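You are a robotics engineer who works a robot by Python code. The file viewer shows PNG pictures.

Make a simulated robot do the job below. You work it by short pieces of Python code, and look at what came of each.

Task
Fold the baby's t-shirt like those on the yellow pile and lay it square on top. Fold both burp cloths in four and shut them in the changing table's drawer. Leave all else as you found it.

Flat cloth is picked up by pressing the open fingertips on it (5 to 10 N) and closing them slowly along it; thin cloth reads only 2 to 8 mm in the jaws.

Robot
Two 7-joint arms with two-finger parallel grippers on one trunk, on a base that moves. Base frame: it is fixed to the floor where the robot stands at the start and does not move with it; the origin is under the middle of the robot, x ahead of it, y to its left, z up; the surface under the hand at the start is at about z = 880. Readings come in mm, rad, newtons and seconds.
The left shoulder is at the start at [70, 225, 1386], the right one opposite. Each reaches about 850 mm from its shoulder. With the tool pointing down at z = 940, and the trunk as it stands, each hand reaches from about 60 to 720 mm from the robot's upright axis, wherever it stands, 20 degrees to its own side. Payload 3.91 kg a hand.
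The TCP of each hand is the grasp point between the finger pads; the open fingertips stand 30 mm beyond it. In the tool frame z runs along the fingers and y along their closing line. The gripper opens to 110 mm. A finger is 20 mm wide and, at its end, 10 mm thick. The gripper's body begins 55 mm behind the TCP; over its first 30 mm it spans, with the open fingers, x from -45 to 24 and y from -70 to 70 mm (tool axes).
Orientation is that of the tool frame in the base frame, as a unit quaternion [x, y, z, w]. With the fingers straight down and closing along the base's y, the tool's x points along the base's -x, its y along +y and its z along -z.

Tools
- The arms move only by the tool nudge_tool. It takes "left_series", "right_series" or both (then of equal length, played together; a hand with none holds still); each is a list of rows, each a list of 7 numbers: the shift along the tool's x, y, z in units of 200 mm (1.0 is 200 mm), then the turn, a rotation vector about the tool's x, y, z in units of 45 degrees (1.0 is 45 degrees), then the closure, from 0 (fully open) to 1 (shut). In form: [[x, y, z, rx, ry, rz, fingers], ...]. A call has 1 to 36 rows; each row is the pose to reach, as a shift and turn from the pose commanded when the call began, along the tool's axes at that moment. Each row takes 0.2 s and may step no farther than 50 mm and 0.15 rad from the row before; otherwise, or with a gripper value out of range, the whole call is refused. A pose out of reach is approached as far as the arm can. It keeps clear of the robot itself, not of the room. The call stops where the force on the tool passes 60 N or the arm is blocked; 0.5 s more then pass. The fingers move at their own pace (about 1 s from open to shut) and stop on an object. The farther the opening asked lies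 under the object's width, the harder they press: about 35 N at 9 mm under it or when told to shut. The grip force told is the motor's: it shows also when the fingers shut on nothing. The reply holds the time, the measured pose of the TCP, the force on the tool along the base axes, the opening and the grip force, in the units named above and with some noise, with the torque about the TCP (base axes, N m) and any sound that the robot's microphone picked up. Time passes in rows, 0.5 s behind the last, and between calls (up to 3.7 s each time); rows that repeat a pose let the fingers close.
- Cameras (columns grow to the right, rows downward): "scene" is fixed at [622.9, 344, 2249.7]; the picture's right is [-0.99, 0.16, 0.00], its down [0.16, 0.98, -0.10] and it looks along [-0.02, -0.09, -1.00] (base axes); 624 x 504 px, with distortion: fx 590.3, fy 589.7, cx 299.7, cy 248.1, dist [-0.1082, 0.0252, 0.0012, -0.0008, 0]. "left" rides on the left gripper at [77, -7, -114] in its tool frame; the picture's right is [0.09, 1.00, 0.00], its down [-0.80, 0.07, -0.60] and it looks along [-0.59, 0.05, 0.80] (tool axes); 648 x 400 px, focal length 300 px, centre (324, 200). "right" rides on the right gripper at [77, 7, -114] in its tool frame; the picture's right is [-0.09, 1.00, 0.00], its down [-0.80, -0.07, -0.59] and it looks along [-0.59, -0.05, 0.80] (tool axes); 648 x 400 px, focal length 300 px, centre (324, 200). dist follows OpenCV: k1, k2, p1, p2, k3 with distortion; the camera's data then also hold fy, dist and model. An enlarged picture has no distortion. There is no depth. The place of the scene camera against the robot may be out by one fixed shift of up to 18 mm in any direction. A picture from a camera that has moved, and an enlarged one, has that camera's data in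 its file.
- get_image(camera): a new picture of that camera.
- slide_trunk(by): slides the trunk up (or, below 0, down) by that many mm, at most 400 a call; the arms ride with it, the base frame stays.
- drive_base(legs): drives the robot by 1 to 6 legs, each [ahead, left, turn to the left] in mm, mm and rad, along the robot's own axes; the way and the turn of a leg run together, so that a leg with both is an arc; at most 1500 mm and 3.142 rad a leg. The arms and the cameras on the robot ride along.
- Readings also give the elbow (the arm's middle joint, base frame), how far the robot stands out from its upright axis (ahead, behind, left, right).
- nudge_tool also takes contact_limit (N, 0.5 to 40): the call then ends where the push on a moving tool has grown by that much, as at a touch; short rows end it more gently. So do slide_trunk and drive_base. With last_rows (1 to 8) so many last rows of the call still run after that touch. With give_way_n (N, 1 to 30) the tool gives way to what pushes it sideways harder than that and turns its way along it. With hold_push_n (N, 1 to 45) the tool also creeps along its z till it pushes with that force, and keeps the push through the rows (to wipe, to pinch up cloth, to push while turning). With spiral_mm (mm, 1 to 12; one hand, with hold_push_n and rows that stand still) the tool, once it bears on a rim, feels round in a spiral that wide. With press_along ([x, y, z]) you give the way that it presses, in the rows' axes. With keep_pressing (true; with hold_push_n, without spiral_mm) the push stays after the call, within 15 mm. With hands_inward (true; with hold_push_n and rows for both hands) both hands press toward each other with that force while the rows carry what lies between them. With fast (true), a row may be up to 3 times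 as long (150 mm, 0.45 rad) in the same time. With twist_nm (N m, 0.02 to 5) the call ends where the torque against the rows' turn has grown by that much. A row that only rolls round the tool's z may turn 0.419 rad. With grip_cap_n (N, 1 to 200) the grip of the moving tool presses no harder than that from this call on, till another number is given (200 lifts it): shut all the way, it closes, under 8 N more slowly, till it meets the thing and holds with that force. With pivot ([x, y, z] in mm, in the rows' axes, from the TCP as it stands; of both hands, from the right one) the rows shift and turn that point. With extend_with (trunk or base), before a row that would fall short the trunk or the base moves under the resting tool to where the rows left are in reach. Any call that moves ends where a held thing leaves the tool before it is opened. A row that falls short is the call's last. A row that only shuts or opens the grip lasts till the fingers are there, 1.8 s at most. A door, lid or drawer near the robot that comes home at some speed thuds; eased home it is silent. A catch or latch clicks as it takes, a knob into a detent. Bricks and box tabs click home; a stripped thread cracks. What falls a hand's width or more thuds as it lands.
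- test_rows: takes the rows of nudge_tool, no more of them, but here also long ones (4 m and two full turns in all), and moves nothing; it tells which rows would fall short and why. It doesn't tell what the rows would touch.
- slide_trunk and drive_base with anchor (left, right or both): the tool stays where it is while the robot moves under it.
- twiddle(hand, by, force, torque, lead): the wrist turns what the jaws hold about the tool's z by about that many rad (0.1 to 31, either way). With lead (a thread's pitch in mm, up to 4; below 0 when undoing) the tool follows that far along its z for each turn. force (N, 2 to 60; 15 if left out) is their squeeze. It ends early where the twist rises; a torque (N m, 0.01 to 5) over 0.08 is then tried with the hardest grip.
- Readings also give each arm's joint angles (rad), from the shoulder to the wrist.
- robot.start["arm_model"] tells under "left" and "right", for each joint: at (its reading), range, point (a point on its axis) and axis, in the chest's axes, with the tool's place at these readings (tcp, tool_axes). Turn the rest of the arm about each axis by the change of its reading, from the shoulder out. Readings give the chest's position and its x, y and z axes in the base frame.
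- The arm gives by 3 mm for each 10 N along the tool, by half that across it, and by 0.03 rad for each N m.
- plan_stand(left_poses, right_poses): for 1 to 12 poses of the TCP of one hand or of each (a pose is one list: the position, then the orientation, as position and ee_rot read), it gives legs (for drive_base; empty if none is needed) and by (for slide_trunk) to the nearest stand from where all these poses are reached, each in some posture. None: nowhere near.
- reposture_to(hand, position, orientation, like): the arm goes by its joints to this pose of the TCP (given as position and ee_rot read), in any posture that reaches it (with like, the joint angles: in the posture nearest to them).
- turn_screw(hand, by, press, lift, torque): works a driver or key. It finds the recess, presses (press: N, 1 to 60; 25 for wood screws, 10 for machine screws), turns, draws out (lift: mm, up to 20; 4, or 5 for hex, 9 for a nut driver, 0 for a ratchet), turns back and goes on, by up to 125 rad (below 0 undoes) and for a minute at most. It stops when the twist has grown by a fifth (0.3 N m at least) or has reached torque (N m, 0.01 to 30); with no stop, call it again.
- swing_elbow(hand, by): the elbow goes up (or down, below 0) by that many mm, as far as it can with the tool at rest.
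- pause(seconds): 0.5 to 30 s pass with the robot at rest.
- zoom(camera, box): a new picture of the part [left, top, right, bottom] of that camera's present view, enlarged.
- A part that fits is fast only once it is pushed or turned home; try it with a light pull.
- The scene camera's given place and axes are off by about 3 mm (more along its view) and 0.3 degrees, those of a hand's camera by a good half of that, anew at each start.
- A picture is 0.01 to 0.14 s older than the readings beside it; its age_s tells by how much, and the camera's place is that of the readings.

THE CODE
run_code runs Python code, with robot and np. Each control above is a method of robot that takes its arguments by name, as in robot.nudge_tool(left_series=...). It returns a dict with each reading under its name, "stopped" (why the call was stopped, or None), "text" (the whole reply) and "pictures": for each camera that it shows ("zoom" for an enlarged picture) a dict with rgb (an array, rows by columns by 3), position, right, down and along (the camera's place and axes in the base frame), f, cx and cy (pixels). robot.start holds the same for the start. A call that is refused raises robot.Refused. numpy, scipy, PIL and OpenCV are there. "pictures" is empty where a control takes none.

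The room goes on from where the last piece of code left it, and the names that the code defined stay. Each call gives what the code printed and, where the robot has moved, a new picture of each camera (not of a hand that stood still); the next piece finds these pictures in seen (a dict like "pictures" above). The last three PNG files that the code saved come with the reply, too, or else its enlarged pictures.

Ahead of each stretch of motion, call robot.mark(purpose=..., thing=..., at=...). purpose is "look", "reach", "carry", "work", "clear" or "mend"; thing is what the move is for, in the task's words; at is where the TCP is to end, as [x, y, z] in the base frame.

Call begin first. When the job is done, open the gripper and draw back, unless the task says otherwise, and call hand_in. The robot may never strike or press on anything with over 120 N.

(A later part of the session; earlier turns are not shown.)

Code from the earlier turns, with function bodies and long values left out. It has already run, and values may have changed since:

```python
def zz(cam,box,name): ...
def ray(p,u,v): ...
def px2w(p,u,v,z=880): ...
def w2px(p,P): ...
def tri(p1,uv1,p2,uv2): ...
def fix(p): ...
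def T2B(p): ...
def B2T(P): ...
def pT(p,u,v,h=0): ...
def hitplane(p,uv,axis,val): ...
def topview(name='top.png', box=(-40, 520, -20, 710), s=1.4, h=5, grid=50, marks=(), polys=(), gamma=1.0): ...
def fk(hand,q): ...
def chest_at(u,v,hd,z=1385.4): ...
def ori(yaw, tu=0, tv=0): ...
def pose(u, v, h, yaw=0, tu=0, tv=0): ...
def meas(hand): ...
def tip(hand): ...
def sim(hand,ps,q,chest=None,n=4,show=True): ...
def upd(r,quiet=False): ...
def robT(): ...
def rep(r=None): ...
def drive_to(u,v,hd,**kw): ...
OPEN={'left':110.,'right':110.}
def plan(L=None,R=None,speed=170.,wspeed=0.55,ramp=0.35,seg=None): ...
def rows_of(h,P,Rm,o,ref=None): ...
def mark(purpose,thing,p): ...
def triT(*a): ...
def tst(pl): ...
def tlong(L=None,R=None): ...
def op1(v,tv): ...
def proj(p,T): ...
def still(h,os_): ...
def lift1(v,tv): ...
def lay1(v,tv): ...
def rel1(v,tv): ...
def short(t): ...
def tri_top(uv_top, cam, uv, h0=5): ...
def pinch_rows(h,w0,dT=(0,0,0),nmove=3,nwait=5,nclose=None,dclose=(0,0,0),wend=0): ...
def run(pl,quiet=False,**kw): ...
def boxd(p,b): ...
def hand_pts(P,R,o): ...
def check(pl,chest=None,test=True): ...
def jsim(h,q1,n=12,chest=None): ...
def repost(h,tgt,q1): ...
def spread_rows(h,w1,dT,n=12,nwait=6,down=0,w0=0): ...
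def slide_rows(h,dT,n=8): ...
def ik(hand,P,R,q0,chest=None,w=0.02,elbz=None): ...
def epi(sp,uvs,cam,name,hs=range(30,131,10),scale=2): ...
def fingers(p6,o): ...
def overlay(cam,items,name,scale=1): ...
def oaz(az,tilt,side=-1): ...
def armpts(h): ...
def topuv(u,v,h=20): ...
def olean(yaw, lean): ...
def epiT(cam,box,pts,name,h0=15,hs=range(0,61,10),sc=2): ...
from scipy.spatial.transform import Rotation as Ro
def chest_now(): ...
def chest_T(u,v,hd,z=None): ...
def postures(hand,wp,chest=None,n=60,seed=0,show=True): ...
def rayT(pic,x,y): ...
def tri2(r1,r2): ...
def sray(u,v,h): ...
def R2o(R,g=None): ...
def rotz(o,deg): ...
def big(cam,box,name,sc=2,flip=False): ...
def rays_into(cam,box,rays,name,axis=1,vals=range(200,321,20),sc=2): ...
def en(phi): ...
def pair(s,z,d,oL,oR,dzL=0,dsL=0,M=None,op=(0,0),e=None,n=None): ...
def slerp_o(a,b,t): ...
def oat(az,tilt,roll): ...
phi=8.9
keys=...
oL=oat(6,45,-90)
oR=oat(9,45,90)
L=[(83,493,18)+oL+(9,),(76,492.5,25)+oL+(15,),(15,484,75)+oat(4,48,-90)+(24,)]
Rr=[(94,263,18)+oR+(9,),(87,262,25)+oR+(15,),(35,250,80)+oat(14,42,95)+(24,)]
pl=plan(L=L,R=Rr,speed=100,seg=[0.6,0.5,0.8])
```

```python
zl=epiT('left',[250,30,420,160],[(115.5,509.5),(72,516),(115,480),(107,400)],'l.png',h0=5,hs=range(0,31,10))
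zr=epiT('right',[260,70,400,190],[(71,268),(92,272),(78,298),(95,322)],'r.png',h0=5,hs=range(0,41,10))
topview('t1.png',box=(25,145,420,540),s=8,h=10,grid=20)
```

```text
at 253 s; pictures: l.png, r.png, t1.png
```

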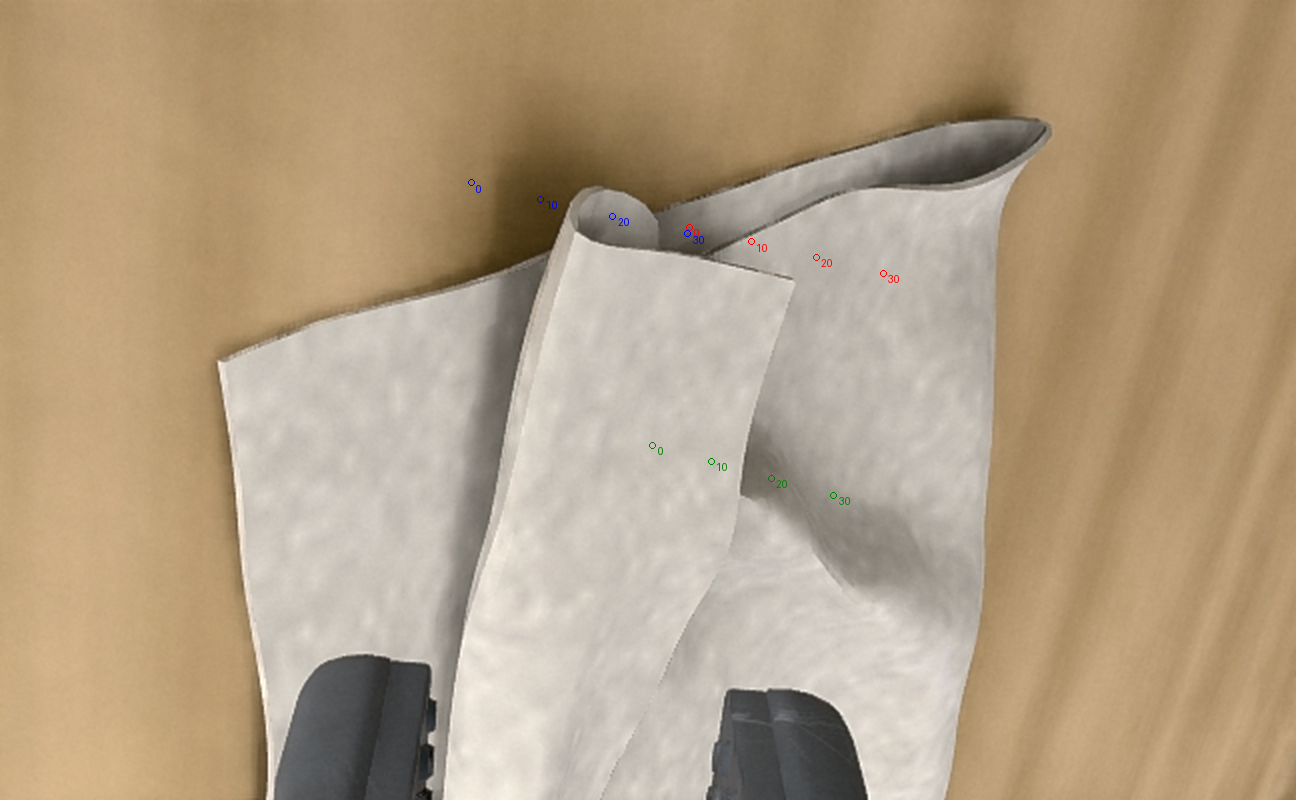

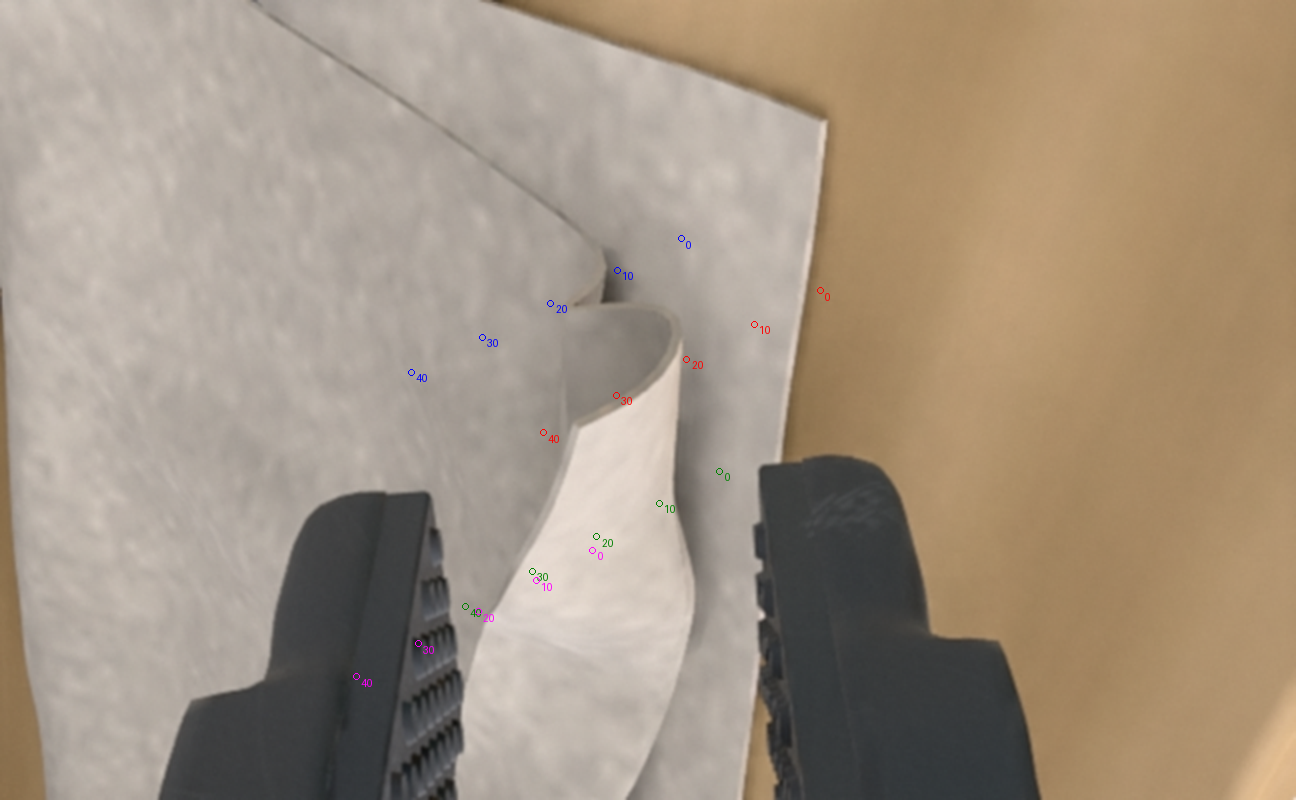

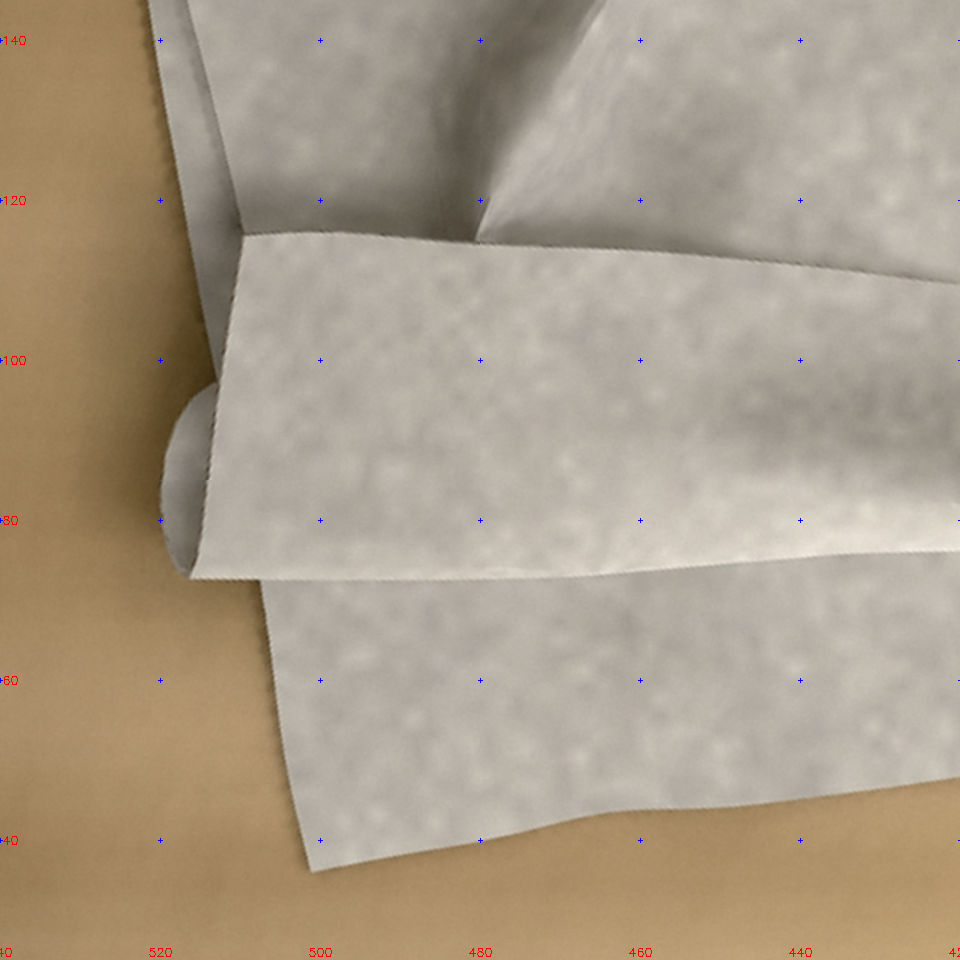

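```python
def oxy(yaw,tilt,lean):
    # vertical tool with this yaw, tilted about its x by tilt, then leant about its own y (deg; signs by tool axes)
    R=pose(0,0,0,yaw,0,0)[1]@Ro.from_euler('x',tilt,degrees=True).as_matrix()@Ro.from_euler('y',lean,degrees=True).as_matrix()
    return R2o(R,(yaw,0.,0.))
def axesT(o):
    R=pose(0,0,0,*o)[1]; z=B2T(np.zeros(3))
    return [np.round(B2T(R[:,i])-z,2) for i in range(3)]
for t,l in ((15,25),(-15,25),(15,-25),(-15,-25)):
    o=oxy(97,t,l); print(t,l,np.round(o),axesT(o))
print(tri2(rayT(zr,578/2,427/2),sray(71,268,5)))
```

```text
15 25 [ 94. -17.  23.] [array([ 0.  , -0.91,  0.41]), array([-0.96, -0.12, -0.26]), array([ 0.28, -0.39, -0.88])]
-15 25 [100.  11.  27.] [array([ 0.22, -0.89,  0.41]), array([-0.96, -0.12,  0.26]), array([-0.18, -0.45, -0.88])]
15 -25 [100. -11. -27.] [array([ 0.22, -0.89, -0.41]), array([-0.96, -0.12, -0.26]), array([ 0.18,  0.45, -0.88])]
-15 -25 [ 94.  17. -23.] [array([ 0.  , -0.91, -0.41]), array([-0.96, -0.12,  0.26]), array([-0.28,  0.39, -0.88])]
(array([ 74.61, 274.69,  35.84]), np.float64(1.3151438778602778))
at 253 s; pictures: none, as the robot has not moved
```

```python
oC=oxy(97,15,-25); oA2=oxy(-85,-18,-12); print(axesT(oA2),oA2)
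Rr=[(68,269,54)+oC+(28,),(77,286.5,19)+oC+(28,)]
L=[(70,497,72)+oxy(-85,-24,-10)+(32,),(85,500,62)+oA2+(36,)]
pl=plan(L=L,R=Rr,speed=90); print(check(pl))
```

```text
[array([-0.02,  0.98, -0.2 ]), array([0.95, 0.08, 0.31]), array([ 0.32, -0.18, -0.93])] (np.float64(-86.91), np.float64(-18.73), np.float64(10.61))
left 10 rows; err [0. 0.] table 118 {'wallL': (55, 'hand', 9)} end elbow [-291.  577.  376.] q [ 0.92  0.74 -1.05  1.18 -1.09 -0.25 -0.04]
right 10 rows; err [0. 0.] table 69 {} end elbow [-131. -101.  272.] q [ 0.59  0.25 -0.86  1.27 -0.85 -0.7   0.2 ]
between arms (153, 'hand', 'hand', 0)
every row is in reach
True
at 253 s; pictures: scene
```

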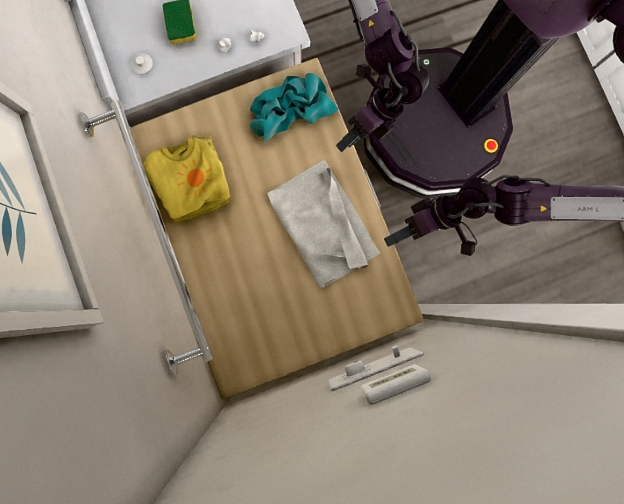

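```python
pl=plan(R=Rr,speed=90)
if check(pl):
    mark('mend','white burp cloth',Rr[-1])
    r=run(pl)
    zr=big('right',[250,60,410,200],'r.png')
```

```text
right 10 rows; err [0. 0.] table 69 {} end elbow [-131. -101.  272.] q [ 0.59  0.25 -0.86  1.27 -0.85 -0.7   0.2 ]
between arms (151, 'wrist', 'wrist', 0)
every row is in reach
  > right joints allow a turn about the tool's z of: [1.745, -4.538]
  > stops so far: 1
left tip [ 15.4 484.4  74.6] yaw -86 tu -48 tv -4 open 23.2 grip 0.1 F [-0.8 -0.3 -0.1] elb [-436.  620.  388.] q [ 0.44  1.15 -1.14  1.9  -0.03 -0.57 -0.28]
right tip [ 77.1 286.7  18.8] yaw 104 tu -12 tv -27 open 26.7 grip 0.0 F [-0.1  0.7 -0.3] elb [-148.  -96.  262.] q [ 0.53  0.21 -0.76  1.28 -0.86 -0.77  0.12]
t 255.5 robot [-444.8  111.8   15. ] chest z 1387.6
at 256 s; pictures: scene, right, r.png
```

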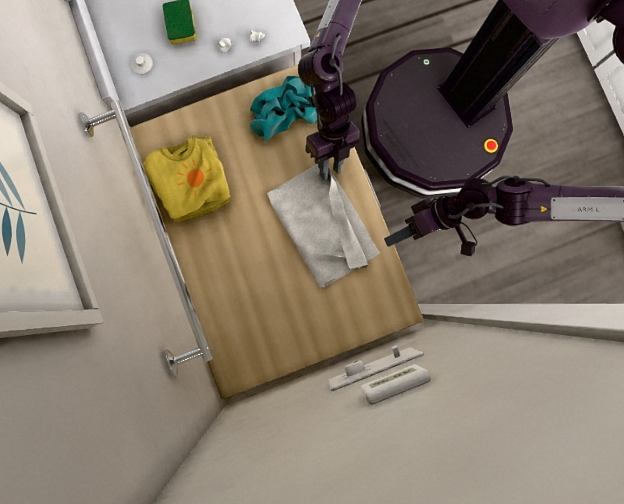

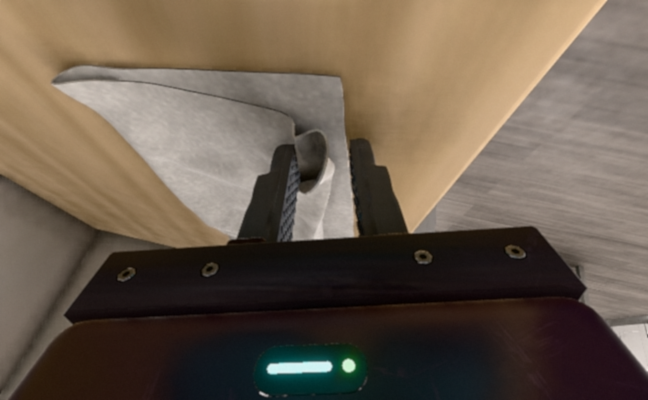

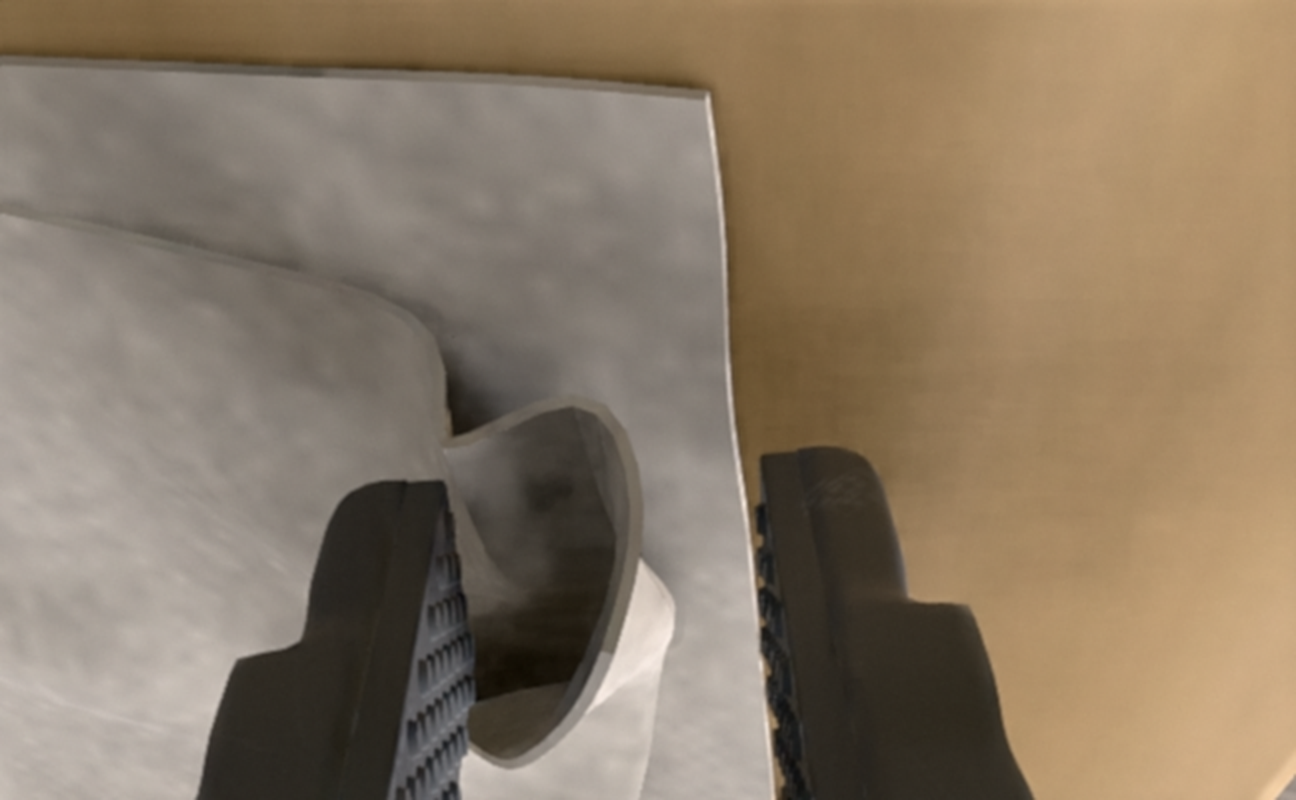

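```python
mark('mend','white burp cloth',Rr[-1])
r=robot.nudge_tool(right_series=[[0,0,0,0,0,0,1.0]]*2); upd(r,True); OPEN['right']=0
print(r['right_gripper_width'])
Rr=[(78,274,68)+oxy(97,22,-25)+(0,)]
pl=plan(R=Rr,speed=70)
if r['right_gripper_width']>1.2 and check(pl):
    mark('mend','white burp cloth',Rr[-1])
    r=run(pl)
    topview('t1.png',box=(-30,280,190,560),s=3.2,h=10,grid=50)
    zl=big('left',[250,30,420,160],'l.png')
```

```text
2.0
right 6 rows; err [0. 0.] table 71 {} end elbow [-150. -125.  261.] q [ 0.5   0.3  -0.76  1.51 -0.84 -0.84  0.15]
between arms (166, 'hand', 'hand', 0)
every row is in reach
  > right joints allow a turn about the tool's z of: [2.094, -4.538]
  > stops so far: 1
left tip [ 15.4 484.5  74.6] yaw -86 tu -48 tv -4 open 23.2 grip 0.0 F [-0.7 -0.1  0.4] elb [-436.  620.  388.] q [ 0.44  1.15 -1.14  1.9  -0.03 -0.57 -0.28]
right tip [ 78.  273.9  68.1] yaw 107 tu -19 tv -28 open 2.0 grip 35.2 F [ 1.4  0.9 -2.2] elb [-152. -126.  261.] q [ 0.49  0.3  -0.75  1.52 -0.85 -0.85  0.16]
t 258.3 robot [-444.8  111.8   15. ] chest z 1387.6
at 258 s; pictures: scene, right, t1.png, l.png
```

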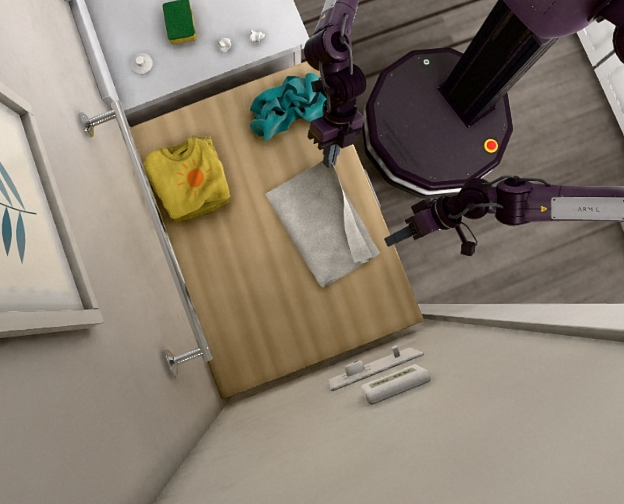

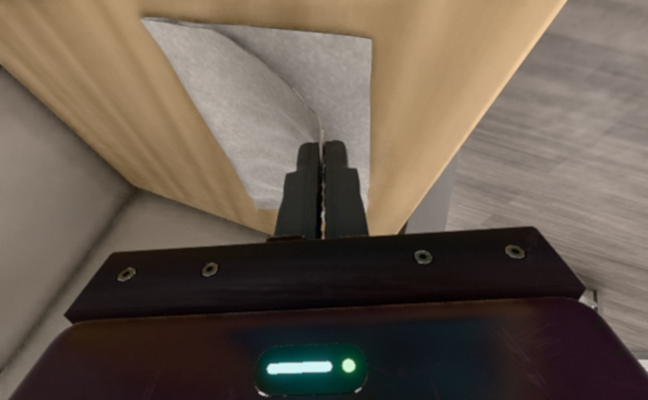

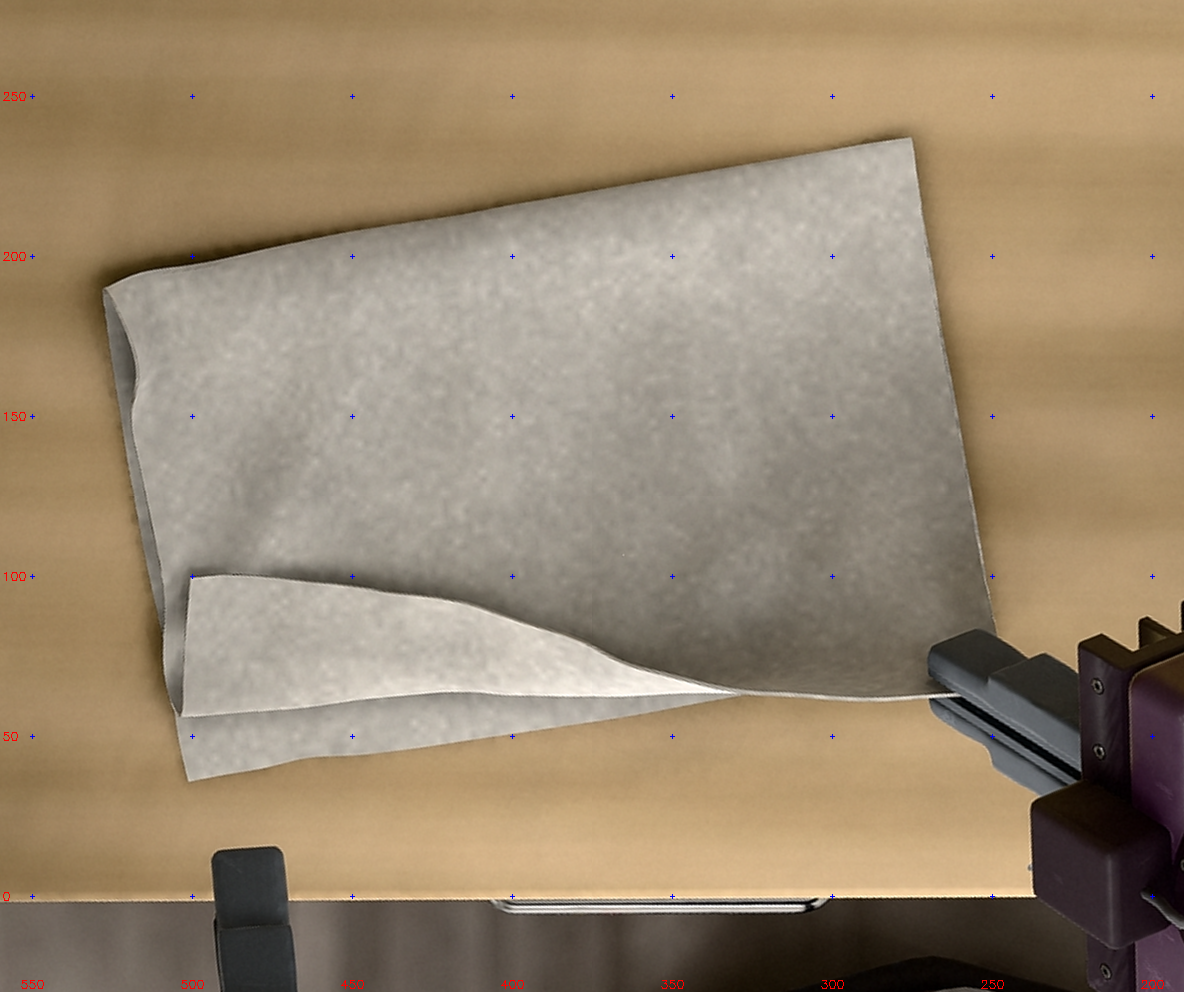

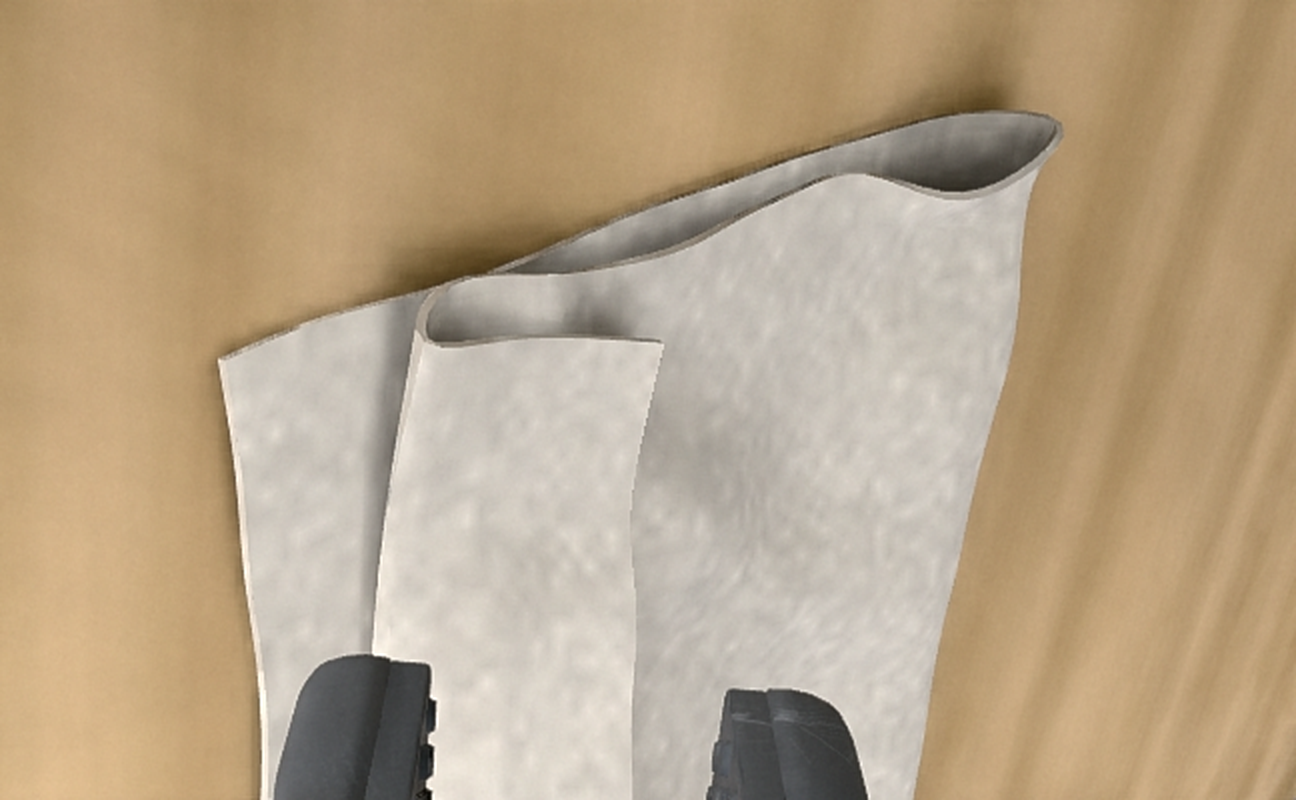

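```python
pts=[(100,500),(96,450),(91,415),(81,382),(70,355),(64,330)]
zl=epiT('left',[240,70,420,245],pts,'l.png',h0=10,hs=range(10,71,10))
zr=epiT('right',[240,100,400,245],pts,'r.png',h0=10,hs=range(10,71,10))
```

```text
at 258 s; pictures: l.png, r.png
```

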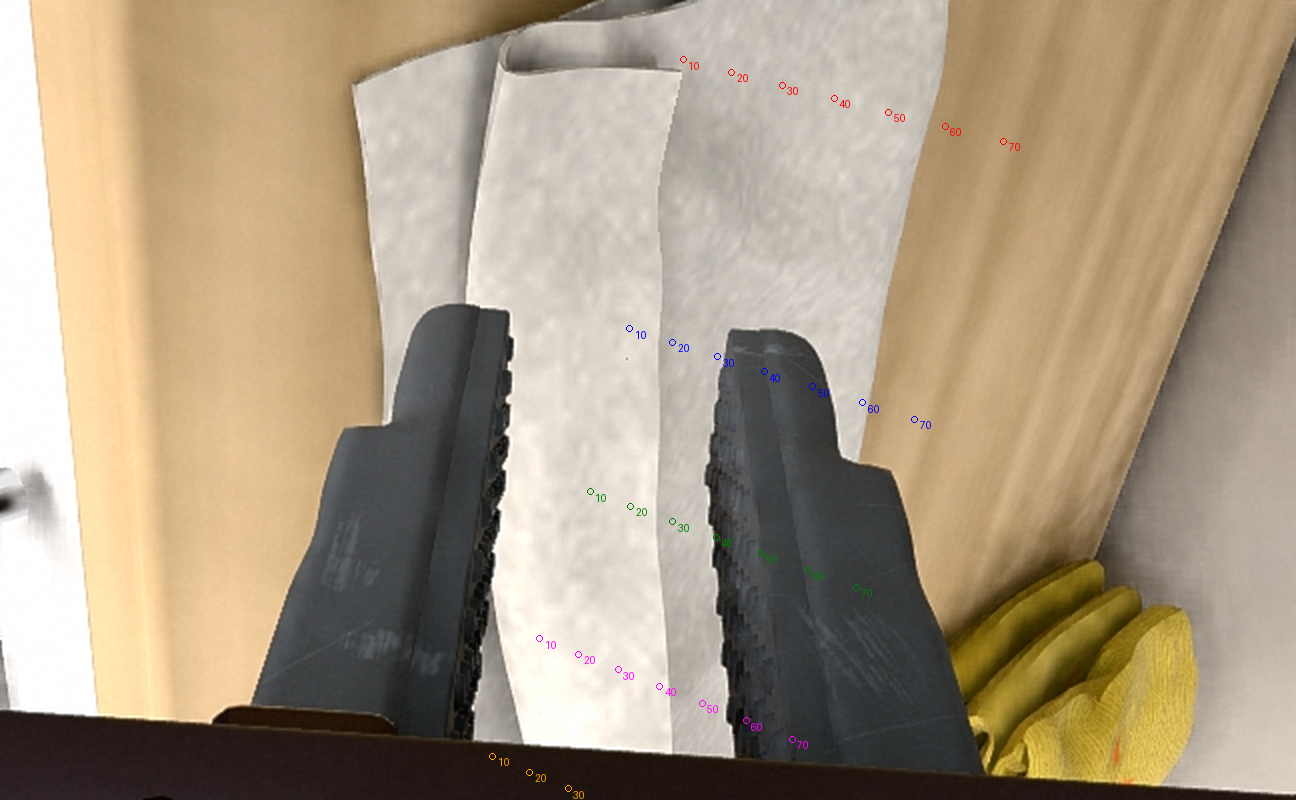

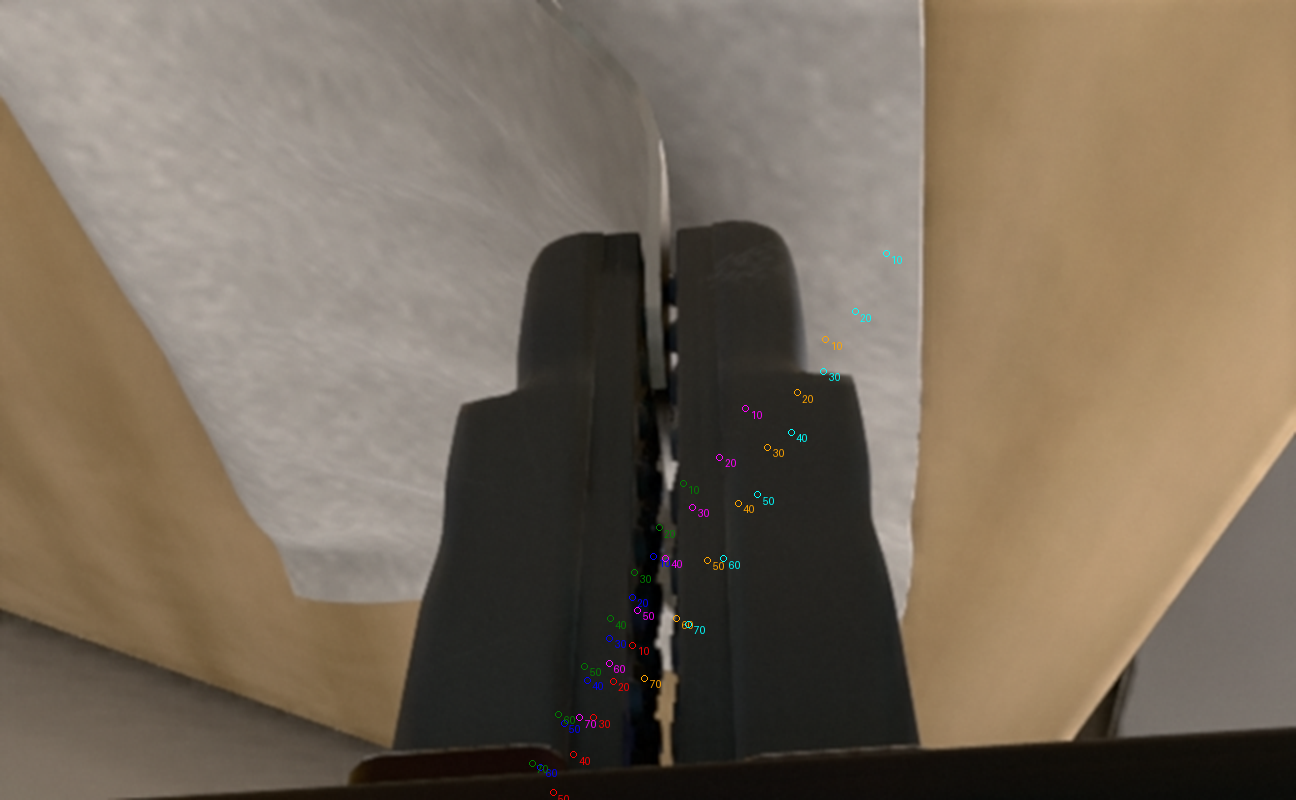

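```python
oP=oxy(-86,-10,0); print(axesT(oP))
w=28
def pf(uf,v,h): return (uf-w/2,v,h-2.4)+oP+(w,)
L=[(62,410,82)+oxy(-86,-20,-3)+(w,),pf(90,379,62),pf(94,379,20),pf(78,393,17),pf(69,430,15),pf(64,468,15),pf(62,489,17)]
pl=plan(L=L,speed=75,seg=[1.0,0.5,0.6,0.45,0.6,0.6,0.5]); print(check(pl))
```

```text
[array([-0.07,  1.  ,  0.  ]), array([0.98, 0.07, 0.17]), array([ 0.17,  0.01, -0.98])]
left 25 rows; err [0. 0.] table 89 {} end elbow [-264.  568.  392.] q [ 1.06  0.68 -1.42  1.2  -1.08 -0.34  0.2 ]
between arms (54, 'hand', 'hand', 11)
every row is in reach
True
at 258 s; pictures: scene
```

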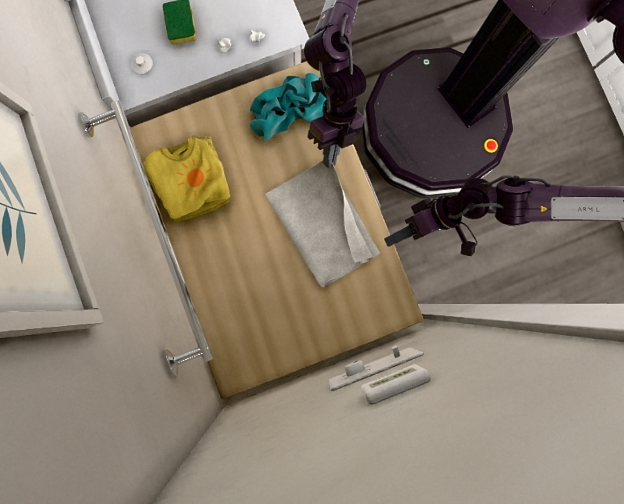

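```python
w=35
def pf(uf,v,h): return (uf-w/2,v,h-3)+oP+(w,)
L=[(58,410,82)+oxy(-86,-20,-3)+(w,),pf(89,379,62),pf(94,379,20),pf(78,393,17),pf(69,430,15),pf(64,468,15),pf(62,489,17)]
pl=plan(L=L,speed=75,seg=[1.0,0.5,0.6,0.45,0.6,0.6,0.5])
if check(pl):
    mark('mend','white burp cloth',L[-1])
    r=run(pl)
    zl=big('left',[220,50,430,220],'l.png')
    topview('t1.png',box=(-30,280,190,560),s=3.2,h=10,grid=50)
```

```text
left 24 rows; err [0. 0.] table 89 {} end elbow [-266.  570.  392.] q [ 1.06  0.69 -1.42  1.22 -1.07 -0.34  0.21]
between arms (55, 'hand', 'hand', 10)
every row is in reach
  > left joints allow a turn about the tool's z of: [3.84, -5.76]
  > stops so far: 1
left tip [ 44.2 489.3  14.8] yaw -86 tu -10 tv -1 open 35.3 grip 0.1 F [ 1.2 -0.6 -0.4] elb [-288.  558.  354.] q [ 0.86  0.66 -1.06  1.21 -1.18 -0.55  0.08]
right tip [ 78.1 274.   68.3] yaw 107 tu -19 tv -28 open 2.0 grip 34.6 F [ 0.8  1.4 -2. ] elb [-153. -126.  260.] q [ 0.49  0.3  -0.75  1.52 -0.86 -0.86  0.17]
t 263.4 robot [-444.8  111.8   15. ] chest z 1386.8
at 263 s; pictures: scene, left, l.png, t1.png
```

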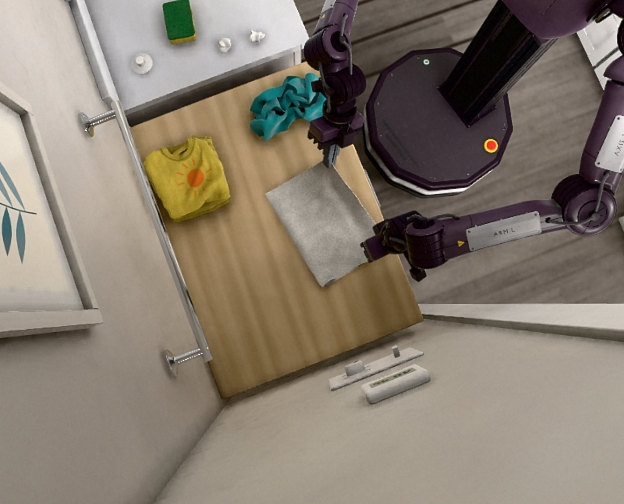

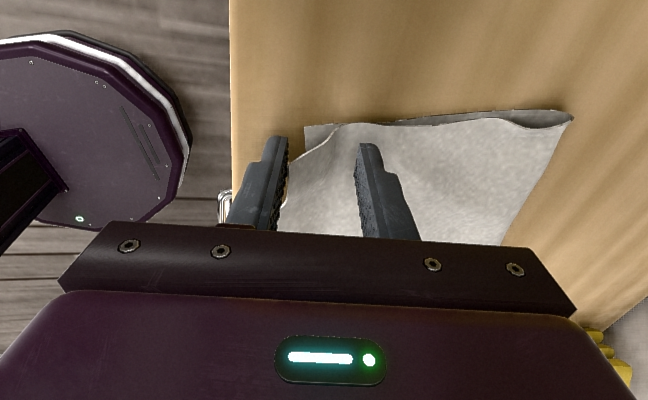

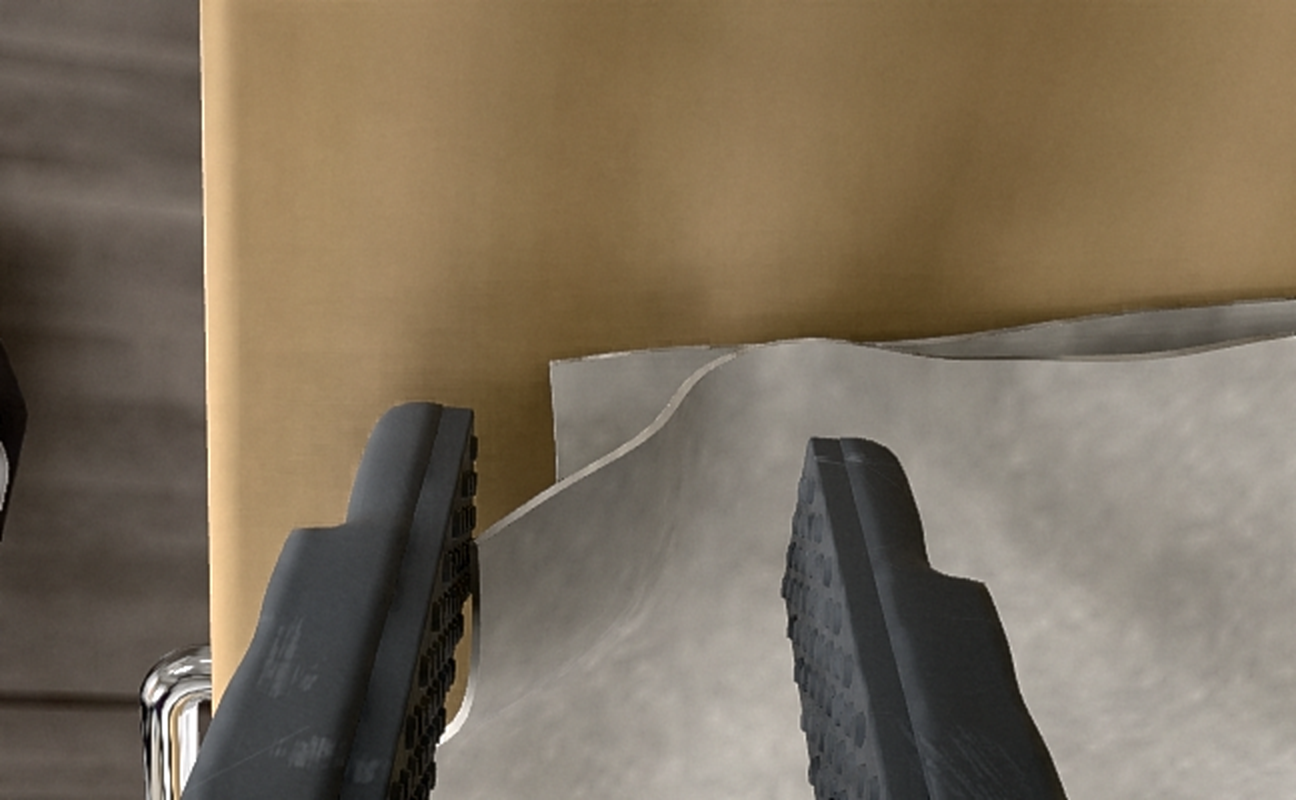

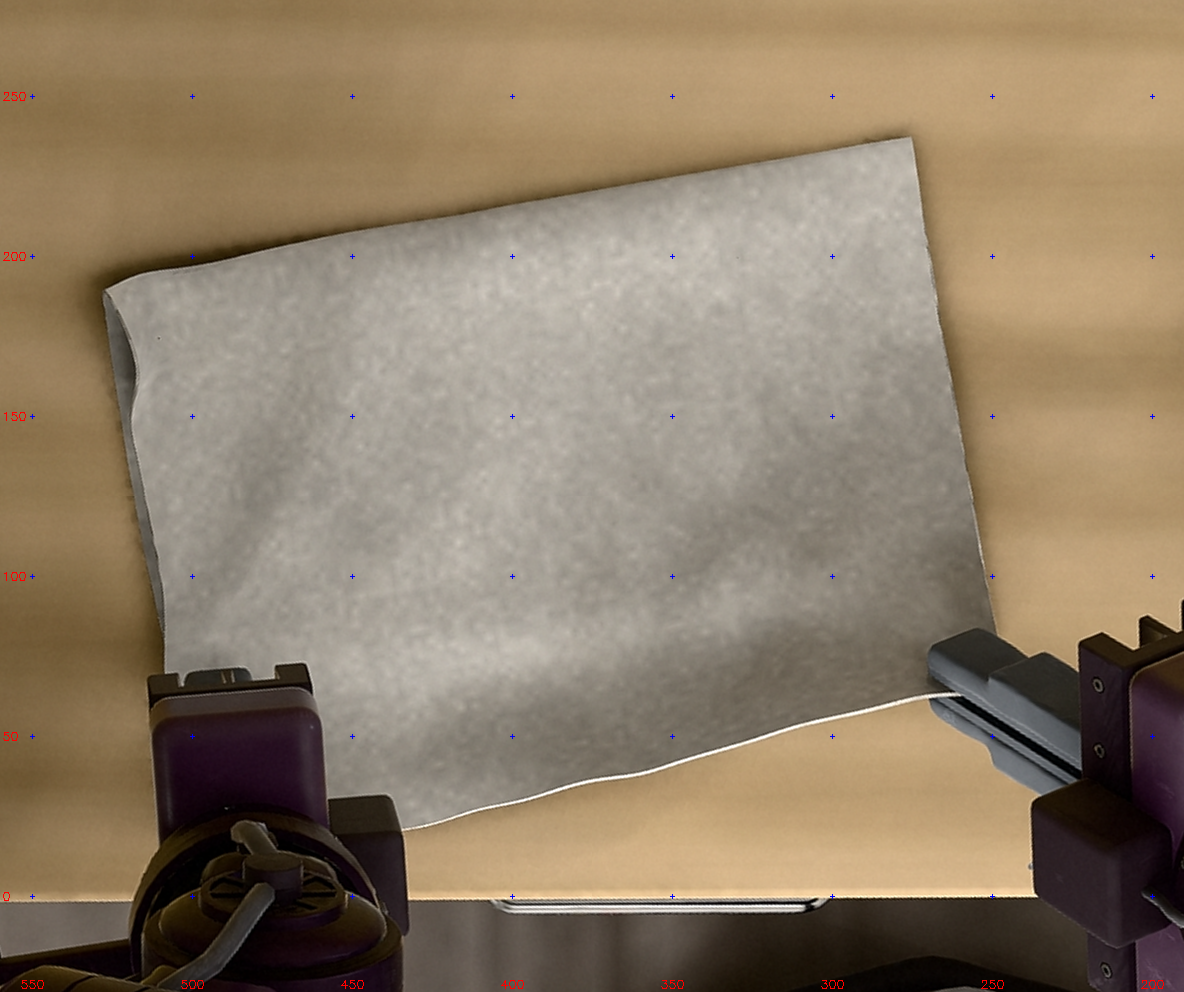

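```python
Pm,Rm=meas('left'); tcp=B2T(Pm); z0=B2T(np.zeros(3)); ax=[B2T(Rm[:,i])-z0 for i in range(3)]
def on_pad(pic,x,y,off):
    c,d=rayT(pic,x,y); p0=tcp+ax[1]*off
    t=(p0-c)@ax[1]/(d@ax[1]); p=c+d*t
    return p.round(1),np.array([(p-tcp)@a for a in ax]).round(1)
print(on_pad(zl,478/2,541/2,-17.6),on_pad(zl,478/2,541/2,-16))
for px in [(478,541),(560,487),(650,432),(690,385),(740,352),(478,690),(445,742)]:
    print(px,[np.round(hitplane(zl,(px[0]/2,px[1]/2),1,v)) for v in (495,500,504)])
```

```text
(array([ 22.3, 493.8,  34.8]), array([  6.3, -17.6,   6.5])) (array([ 19.7, 504.7,  53.9]), array([ 17.4, -16. , -12.6]))
(478, 541) [array([ 22., 495.,  37.]), array([ 21., 500.,  46.]), array([ 20., 504.,  53.])]
(560, 487) [array([ 32., 495.,  25.]), array([ 30., 500.,  34.]), array([ 28., 504.,  42.])]
(650, 432) [array([ 44., 495.,  10.]), array([ 41., 500.,  20.]), array([ 39., 504.,  29.])]
(690, 385) [array([ 52., 495.,  -5.]), array([ 48., 500.,   7.]), array([ 46., 504.,  17.])]
(740, 352) [array([ 61., 495., -17.]), array([ 57., 500.,  -4.]), array([ 54., 504.,   6.])]
(478, 690) [array([ 20., 495.,  61.]), array([ 19., 500.,  68.]), array([ 18., 504.,  74.])]
(445, 742) [array([ 17., 495.,  68.]), array([ 16., 500.,  75.]), array([ 15., 504.,  80.])]
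at 263 s; pictures: none, as the robot has not moved
```

```python
L=[(34,487,21)+oP+(8,),(33.5,487,21.5)+oP+(0,)]
pl=plan(L=L,seg=[1.0,0.6])
print(np.round(np.array(pl['left'][0])[:,[0,1,2,6]],3))
mark('mend','white burp cloth',L[-1])
r=run(pl)
zl=big('left',[220,50,430,220],'l.png')
```

```text
Traceback (most recent call last):
  File "code153", line 3, in <module>
    print(np.round(np.array(pl['left'][0])[:,[0,1,2,6]],3))
                   ~~~~~~~~~~~~~~~~~~~~~~~^^^^^^^^^^^^^
IndexError: index 6 is out of bounds for axis 1 with size 3
at 263 s; pictures: none, as the robot has not moved
```

```python
print([np.shape(x) for x in pl['left']], np.round(pl['left'][2],1))
mark('mend','white burp cloth',L[-1])
r=run(pl)
zl=big('left',[220,50,430,220],'l.png')
```

```text
[(10, 3), (10, 3, 3), (10,)] [33.5 29.1 23.9 18.6 13.4  8.2  5.5  2.9  0.7  0. ]
  > left joints allow a turn about the tool's z of: [3.84, -5.76]
  > stops so far: 1
left tip [ 33.8 487.2  20.9] yaw -86 tu -10 tv -1 open 2.0 grip 34.7 F [2.2 0.3 0.2] elb [-295.  564.  355.] q [ 0.84  0.69 -1.04  1.27 -1.21 -0.55  0.1 ]
right tip [ 78.  274.   68.3] yaw 107 tu -19 tv -28 open 2.0 grip 35.2 F [ 0.8  1.4 -2.1] elb [-153. -126.  260.] q [ 0.49  0.3  -0.75  1.52 -0.86 -0.86  0.17]
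t 266.0 robot [-444.8  111.8   15. ] chest z 1386.8
at 266 s; pictures: scene, left, l.png
```

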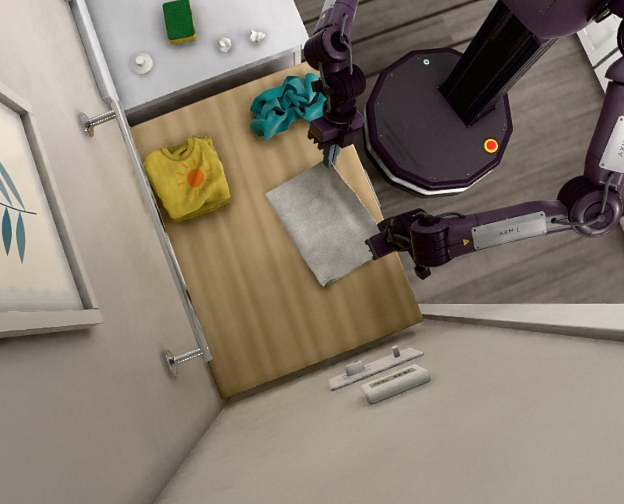

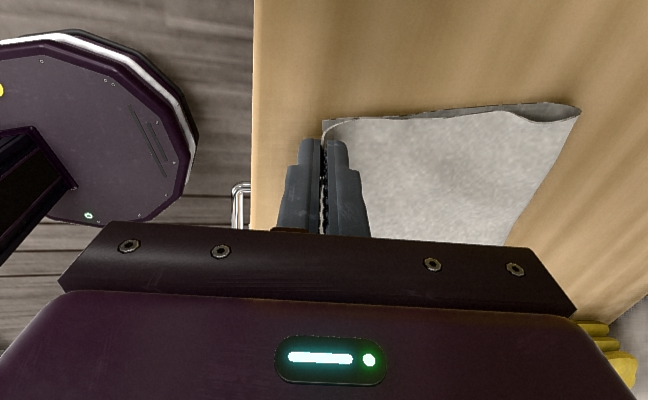

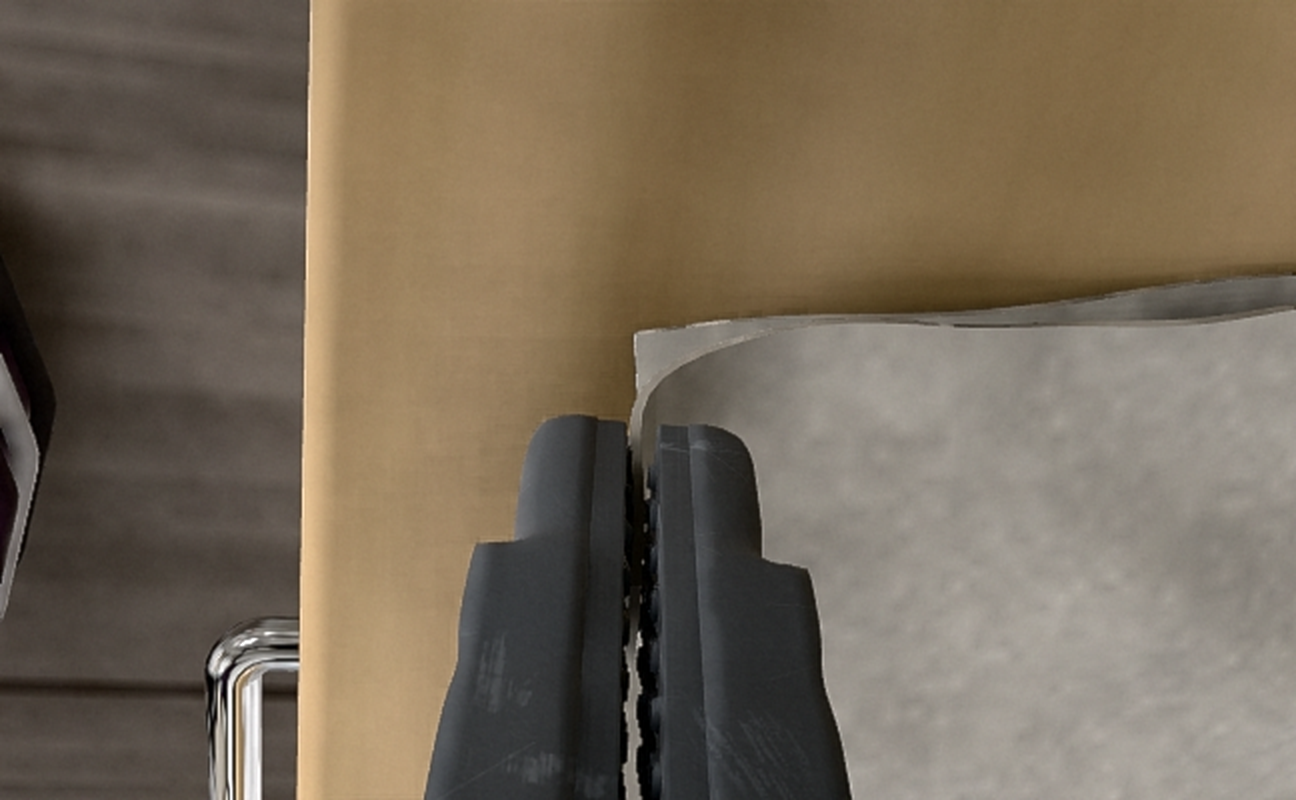

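```python
phi=9.0; e_,n_=en(phi); M0=np.array([56.,374.])+e_*1.5
keys=[(28,72,224,-12,-8,20,24),(80,115,226,-3,0,30,32),(148,174,227,-3,0,38,38),(189,166,228,-3,0,42,42)]
def mk(keys):
    L=[];Rr=[]
    for s,z,d,dz,ds,tl,tr in keys:
        a,b=pair(s,z,d,oxy(-84,-tl,0),oxy(99,tr,-25),dzL=dz,dsL=ds); L.append(a);Rr.append(b)
    return L,Rr
L,Rr=mk(keys)
pl=plan(L=L,R=Rr,speed=90); print(check(pl))
keys2=[(168,146,228,-3,0,43,43),(120,120,229,-3,1,44,44),(70,72,230,-2,2,45,45),(34,36,231,-1,3,45,45),(17,17,232,-2,4,45,45)]
L2,R2=mk(keys2)
pl2=plan(L=L+L2,R=Rr+R2,speed=150); print(check(pl2,test=False)); print(np.round(L2[-1]),np.round(R2[-1]))
```

```text
left 17 rows; err [0. 0.] table 109 {'switch': (64, 'hand', 13)} end elbow [-258.  559.  382.] q [ 1.01  0.63 -1.01  1.16 -0.72 -0.52 -0.17]
right 17 rows; err [0. 0.] table 109 {} end elbow [-79. -91. 321.] q [ 0.84  0.26 -0.81  1.16 -0.6  -0.64 -0.19]
between arms (166, 'hand', 'hand', 0)
every row is in reach
True
left 19 rows; err [0. 0.] table 89 {'switch': (64, 'hand', 8)} end elbow [-385.  597.  349.] q [ 0.55  0.94 -1.21  1.59 -0.1  -0.52 -0.26]
right 19 rows; err [0. 0.] table 23 {} end elbow [-164. -170.  261.] q [ 0.44  0.46 -1.17  1.52  0.05 -0.61 -0.36]
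between arms (167, 'hand', 'hand', 0)
None
[ 58. 493.  15. -84. -45.  -5.   0.] [ 91. 264.  17. 109. -37. -34.   0.]
at 266 s; pictures: scene
```

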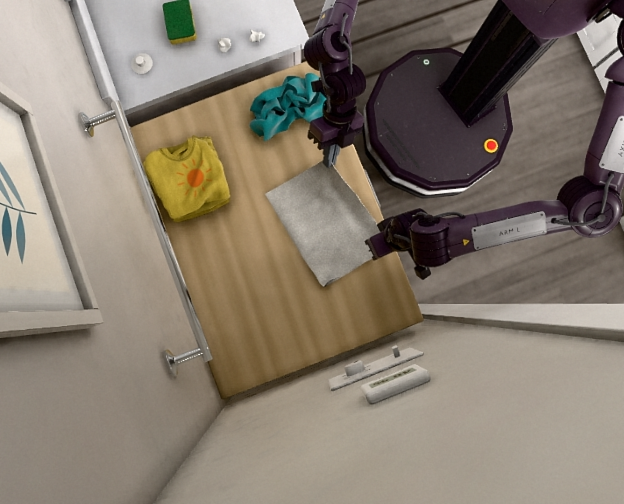

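```python
mark('mend','white burp cloth',Rr[-1])
r=run(pl)
topview('t1.png',box=(-30,300,190,560),s=3.0,h=3,grid=50)
```

```text
> left joints allow a turn about the tool's z of: [3.84, -4.538]
  > right joints allow a turn about the tool's z of: [2.094, -4.189]
  > stops so far: 1
left tip [224.9 516.6 163.8] yaw -84 tu -42 tv -5 open 2.0 grip 35.3 F [-0.7 -1.6  0.9] elb [-264.  558.  381.] q [ 1.    0.63 -0.99  1.18 -0.73 -0.53 -0.18]
right tip [260.2 292.7 166.4] yaw 117 tu -39 tv -38 open 2.0 grip 34.8 F [ 1.2  0.4 -0.8] elb [-83. -96. 321.] q [ 0.83  0.27 -0.8   1.19 -0.59 -0.64 -0.2 ]
t 270.4 robot [-444.8  111.8   15. ] chest z 1386.8
at 271 s; pictures: scene, right, left, t1.png
```

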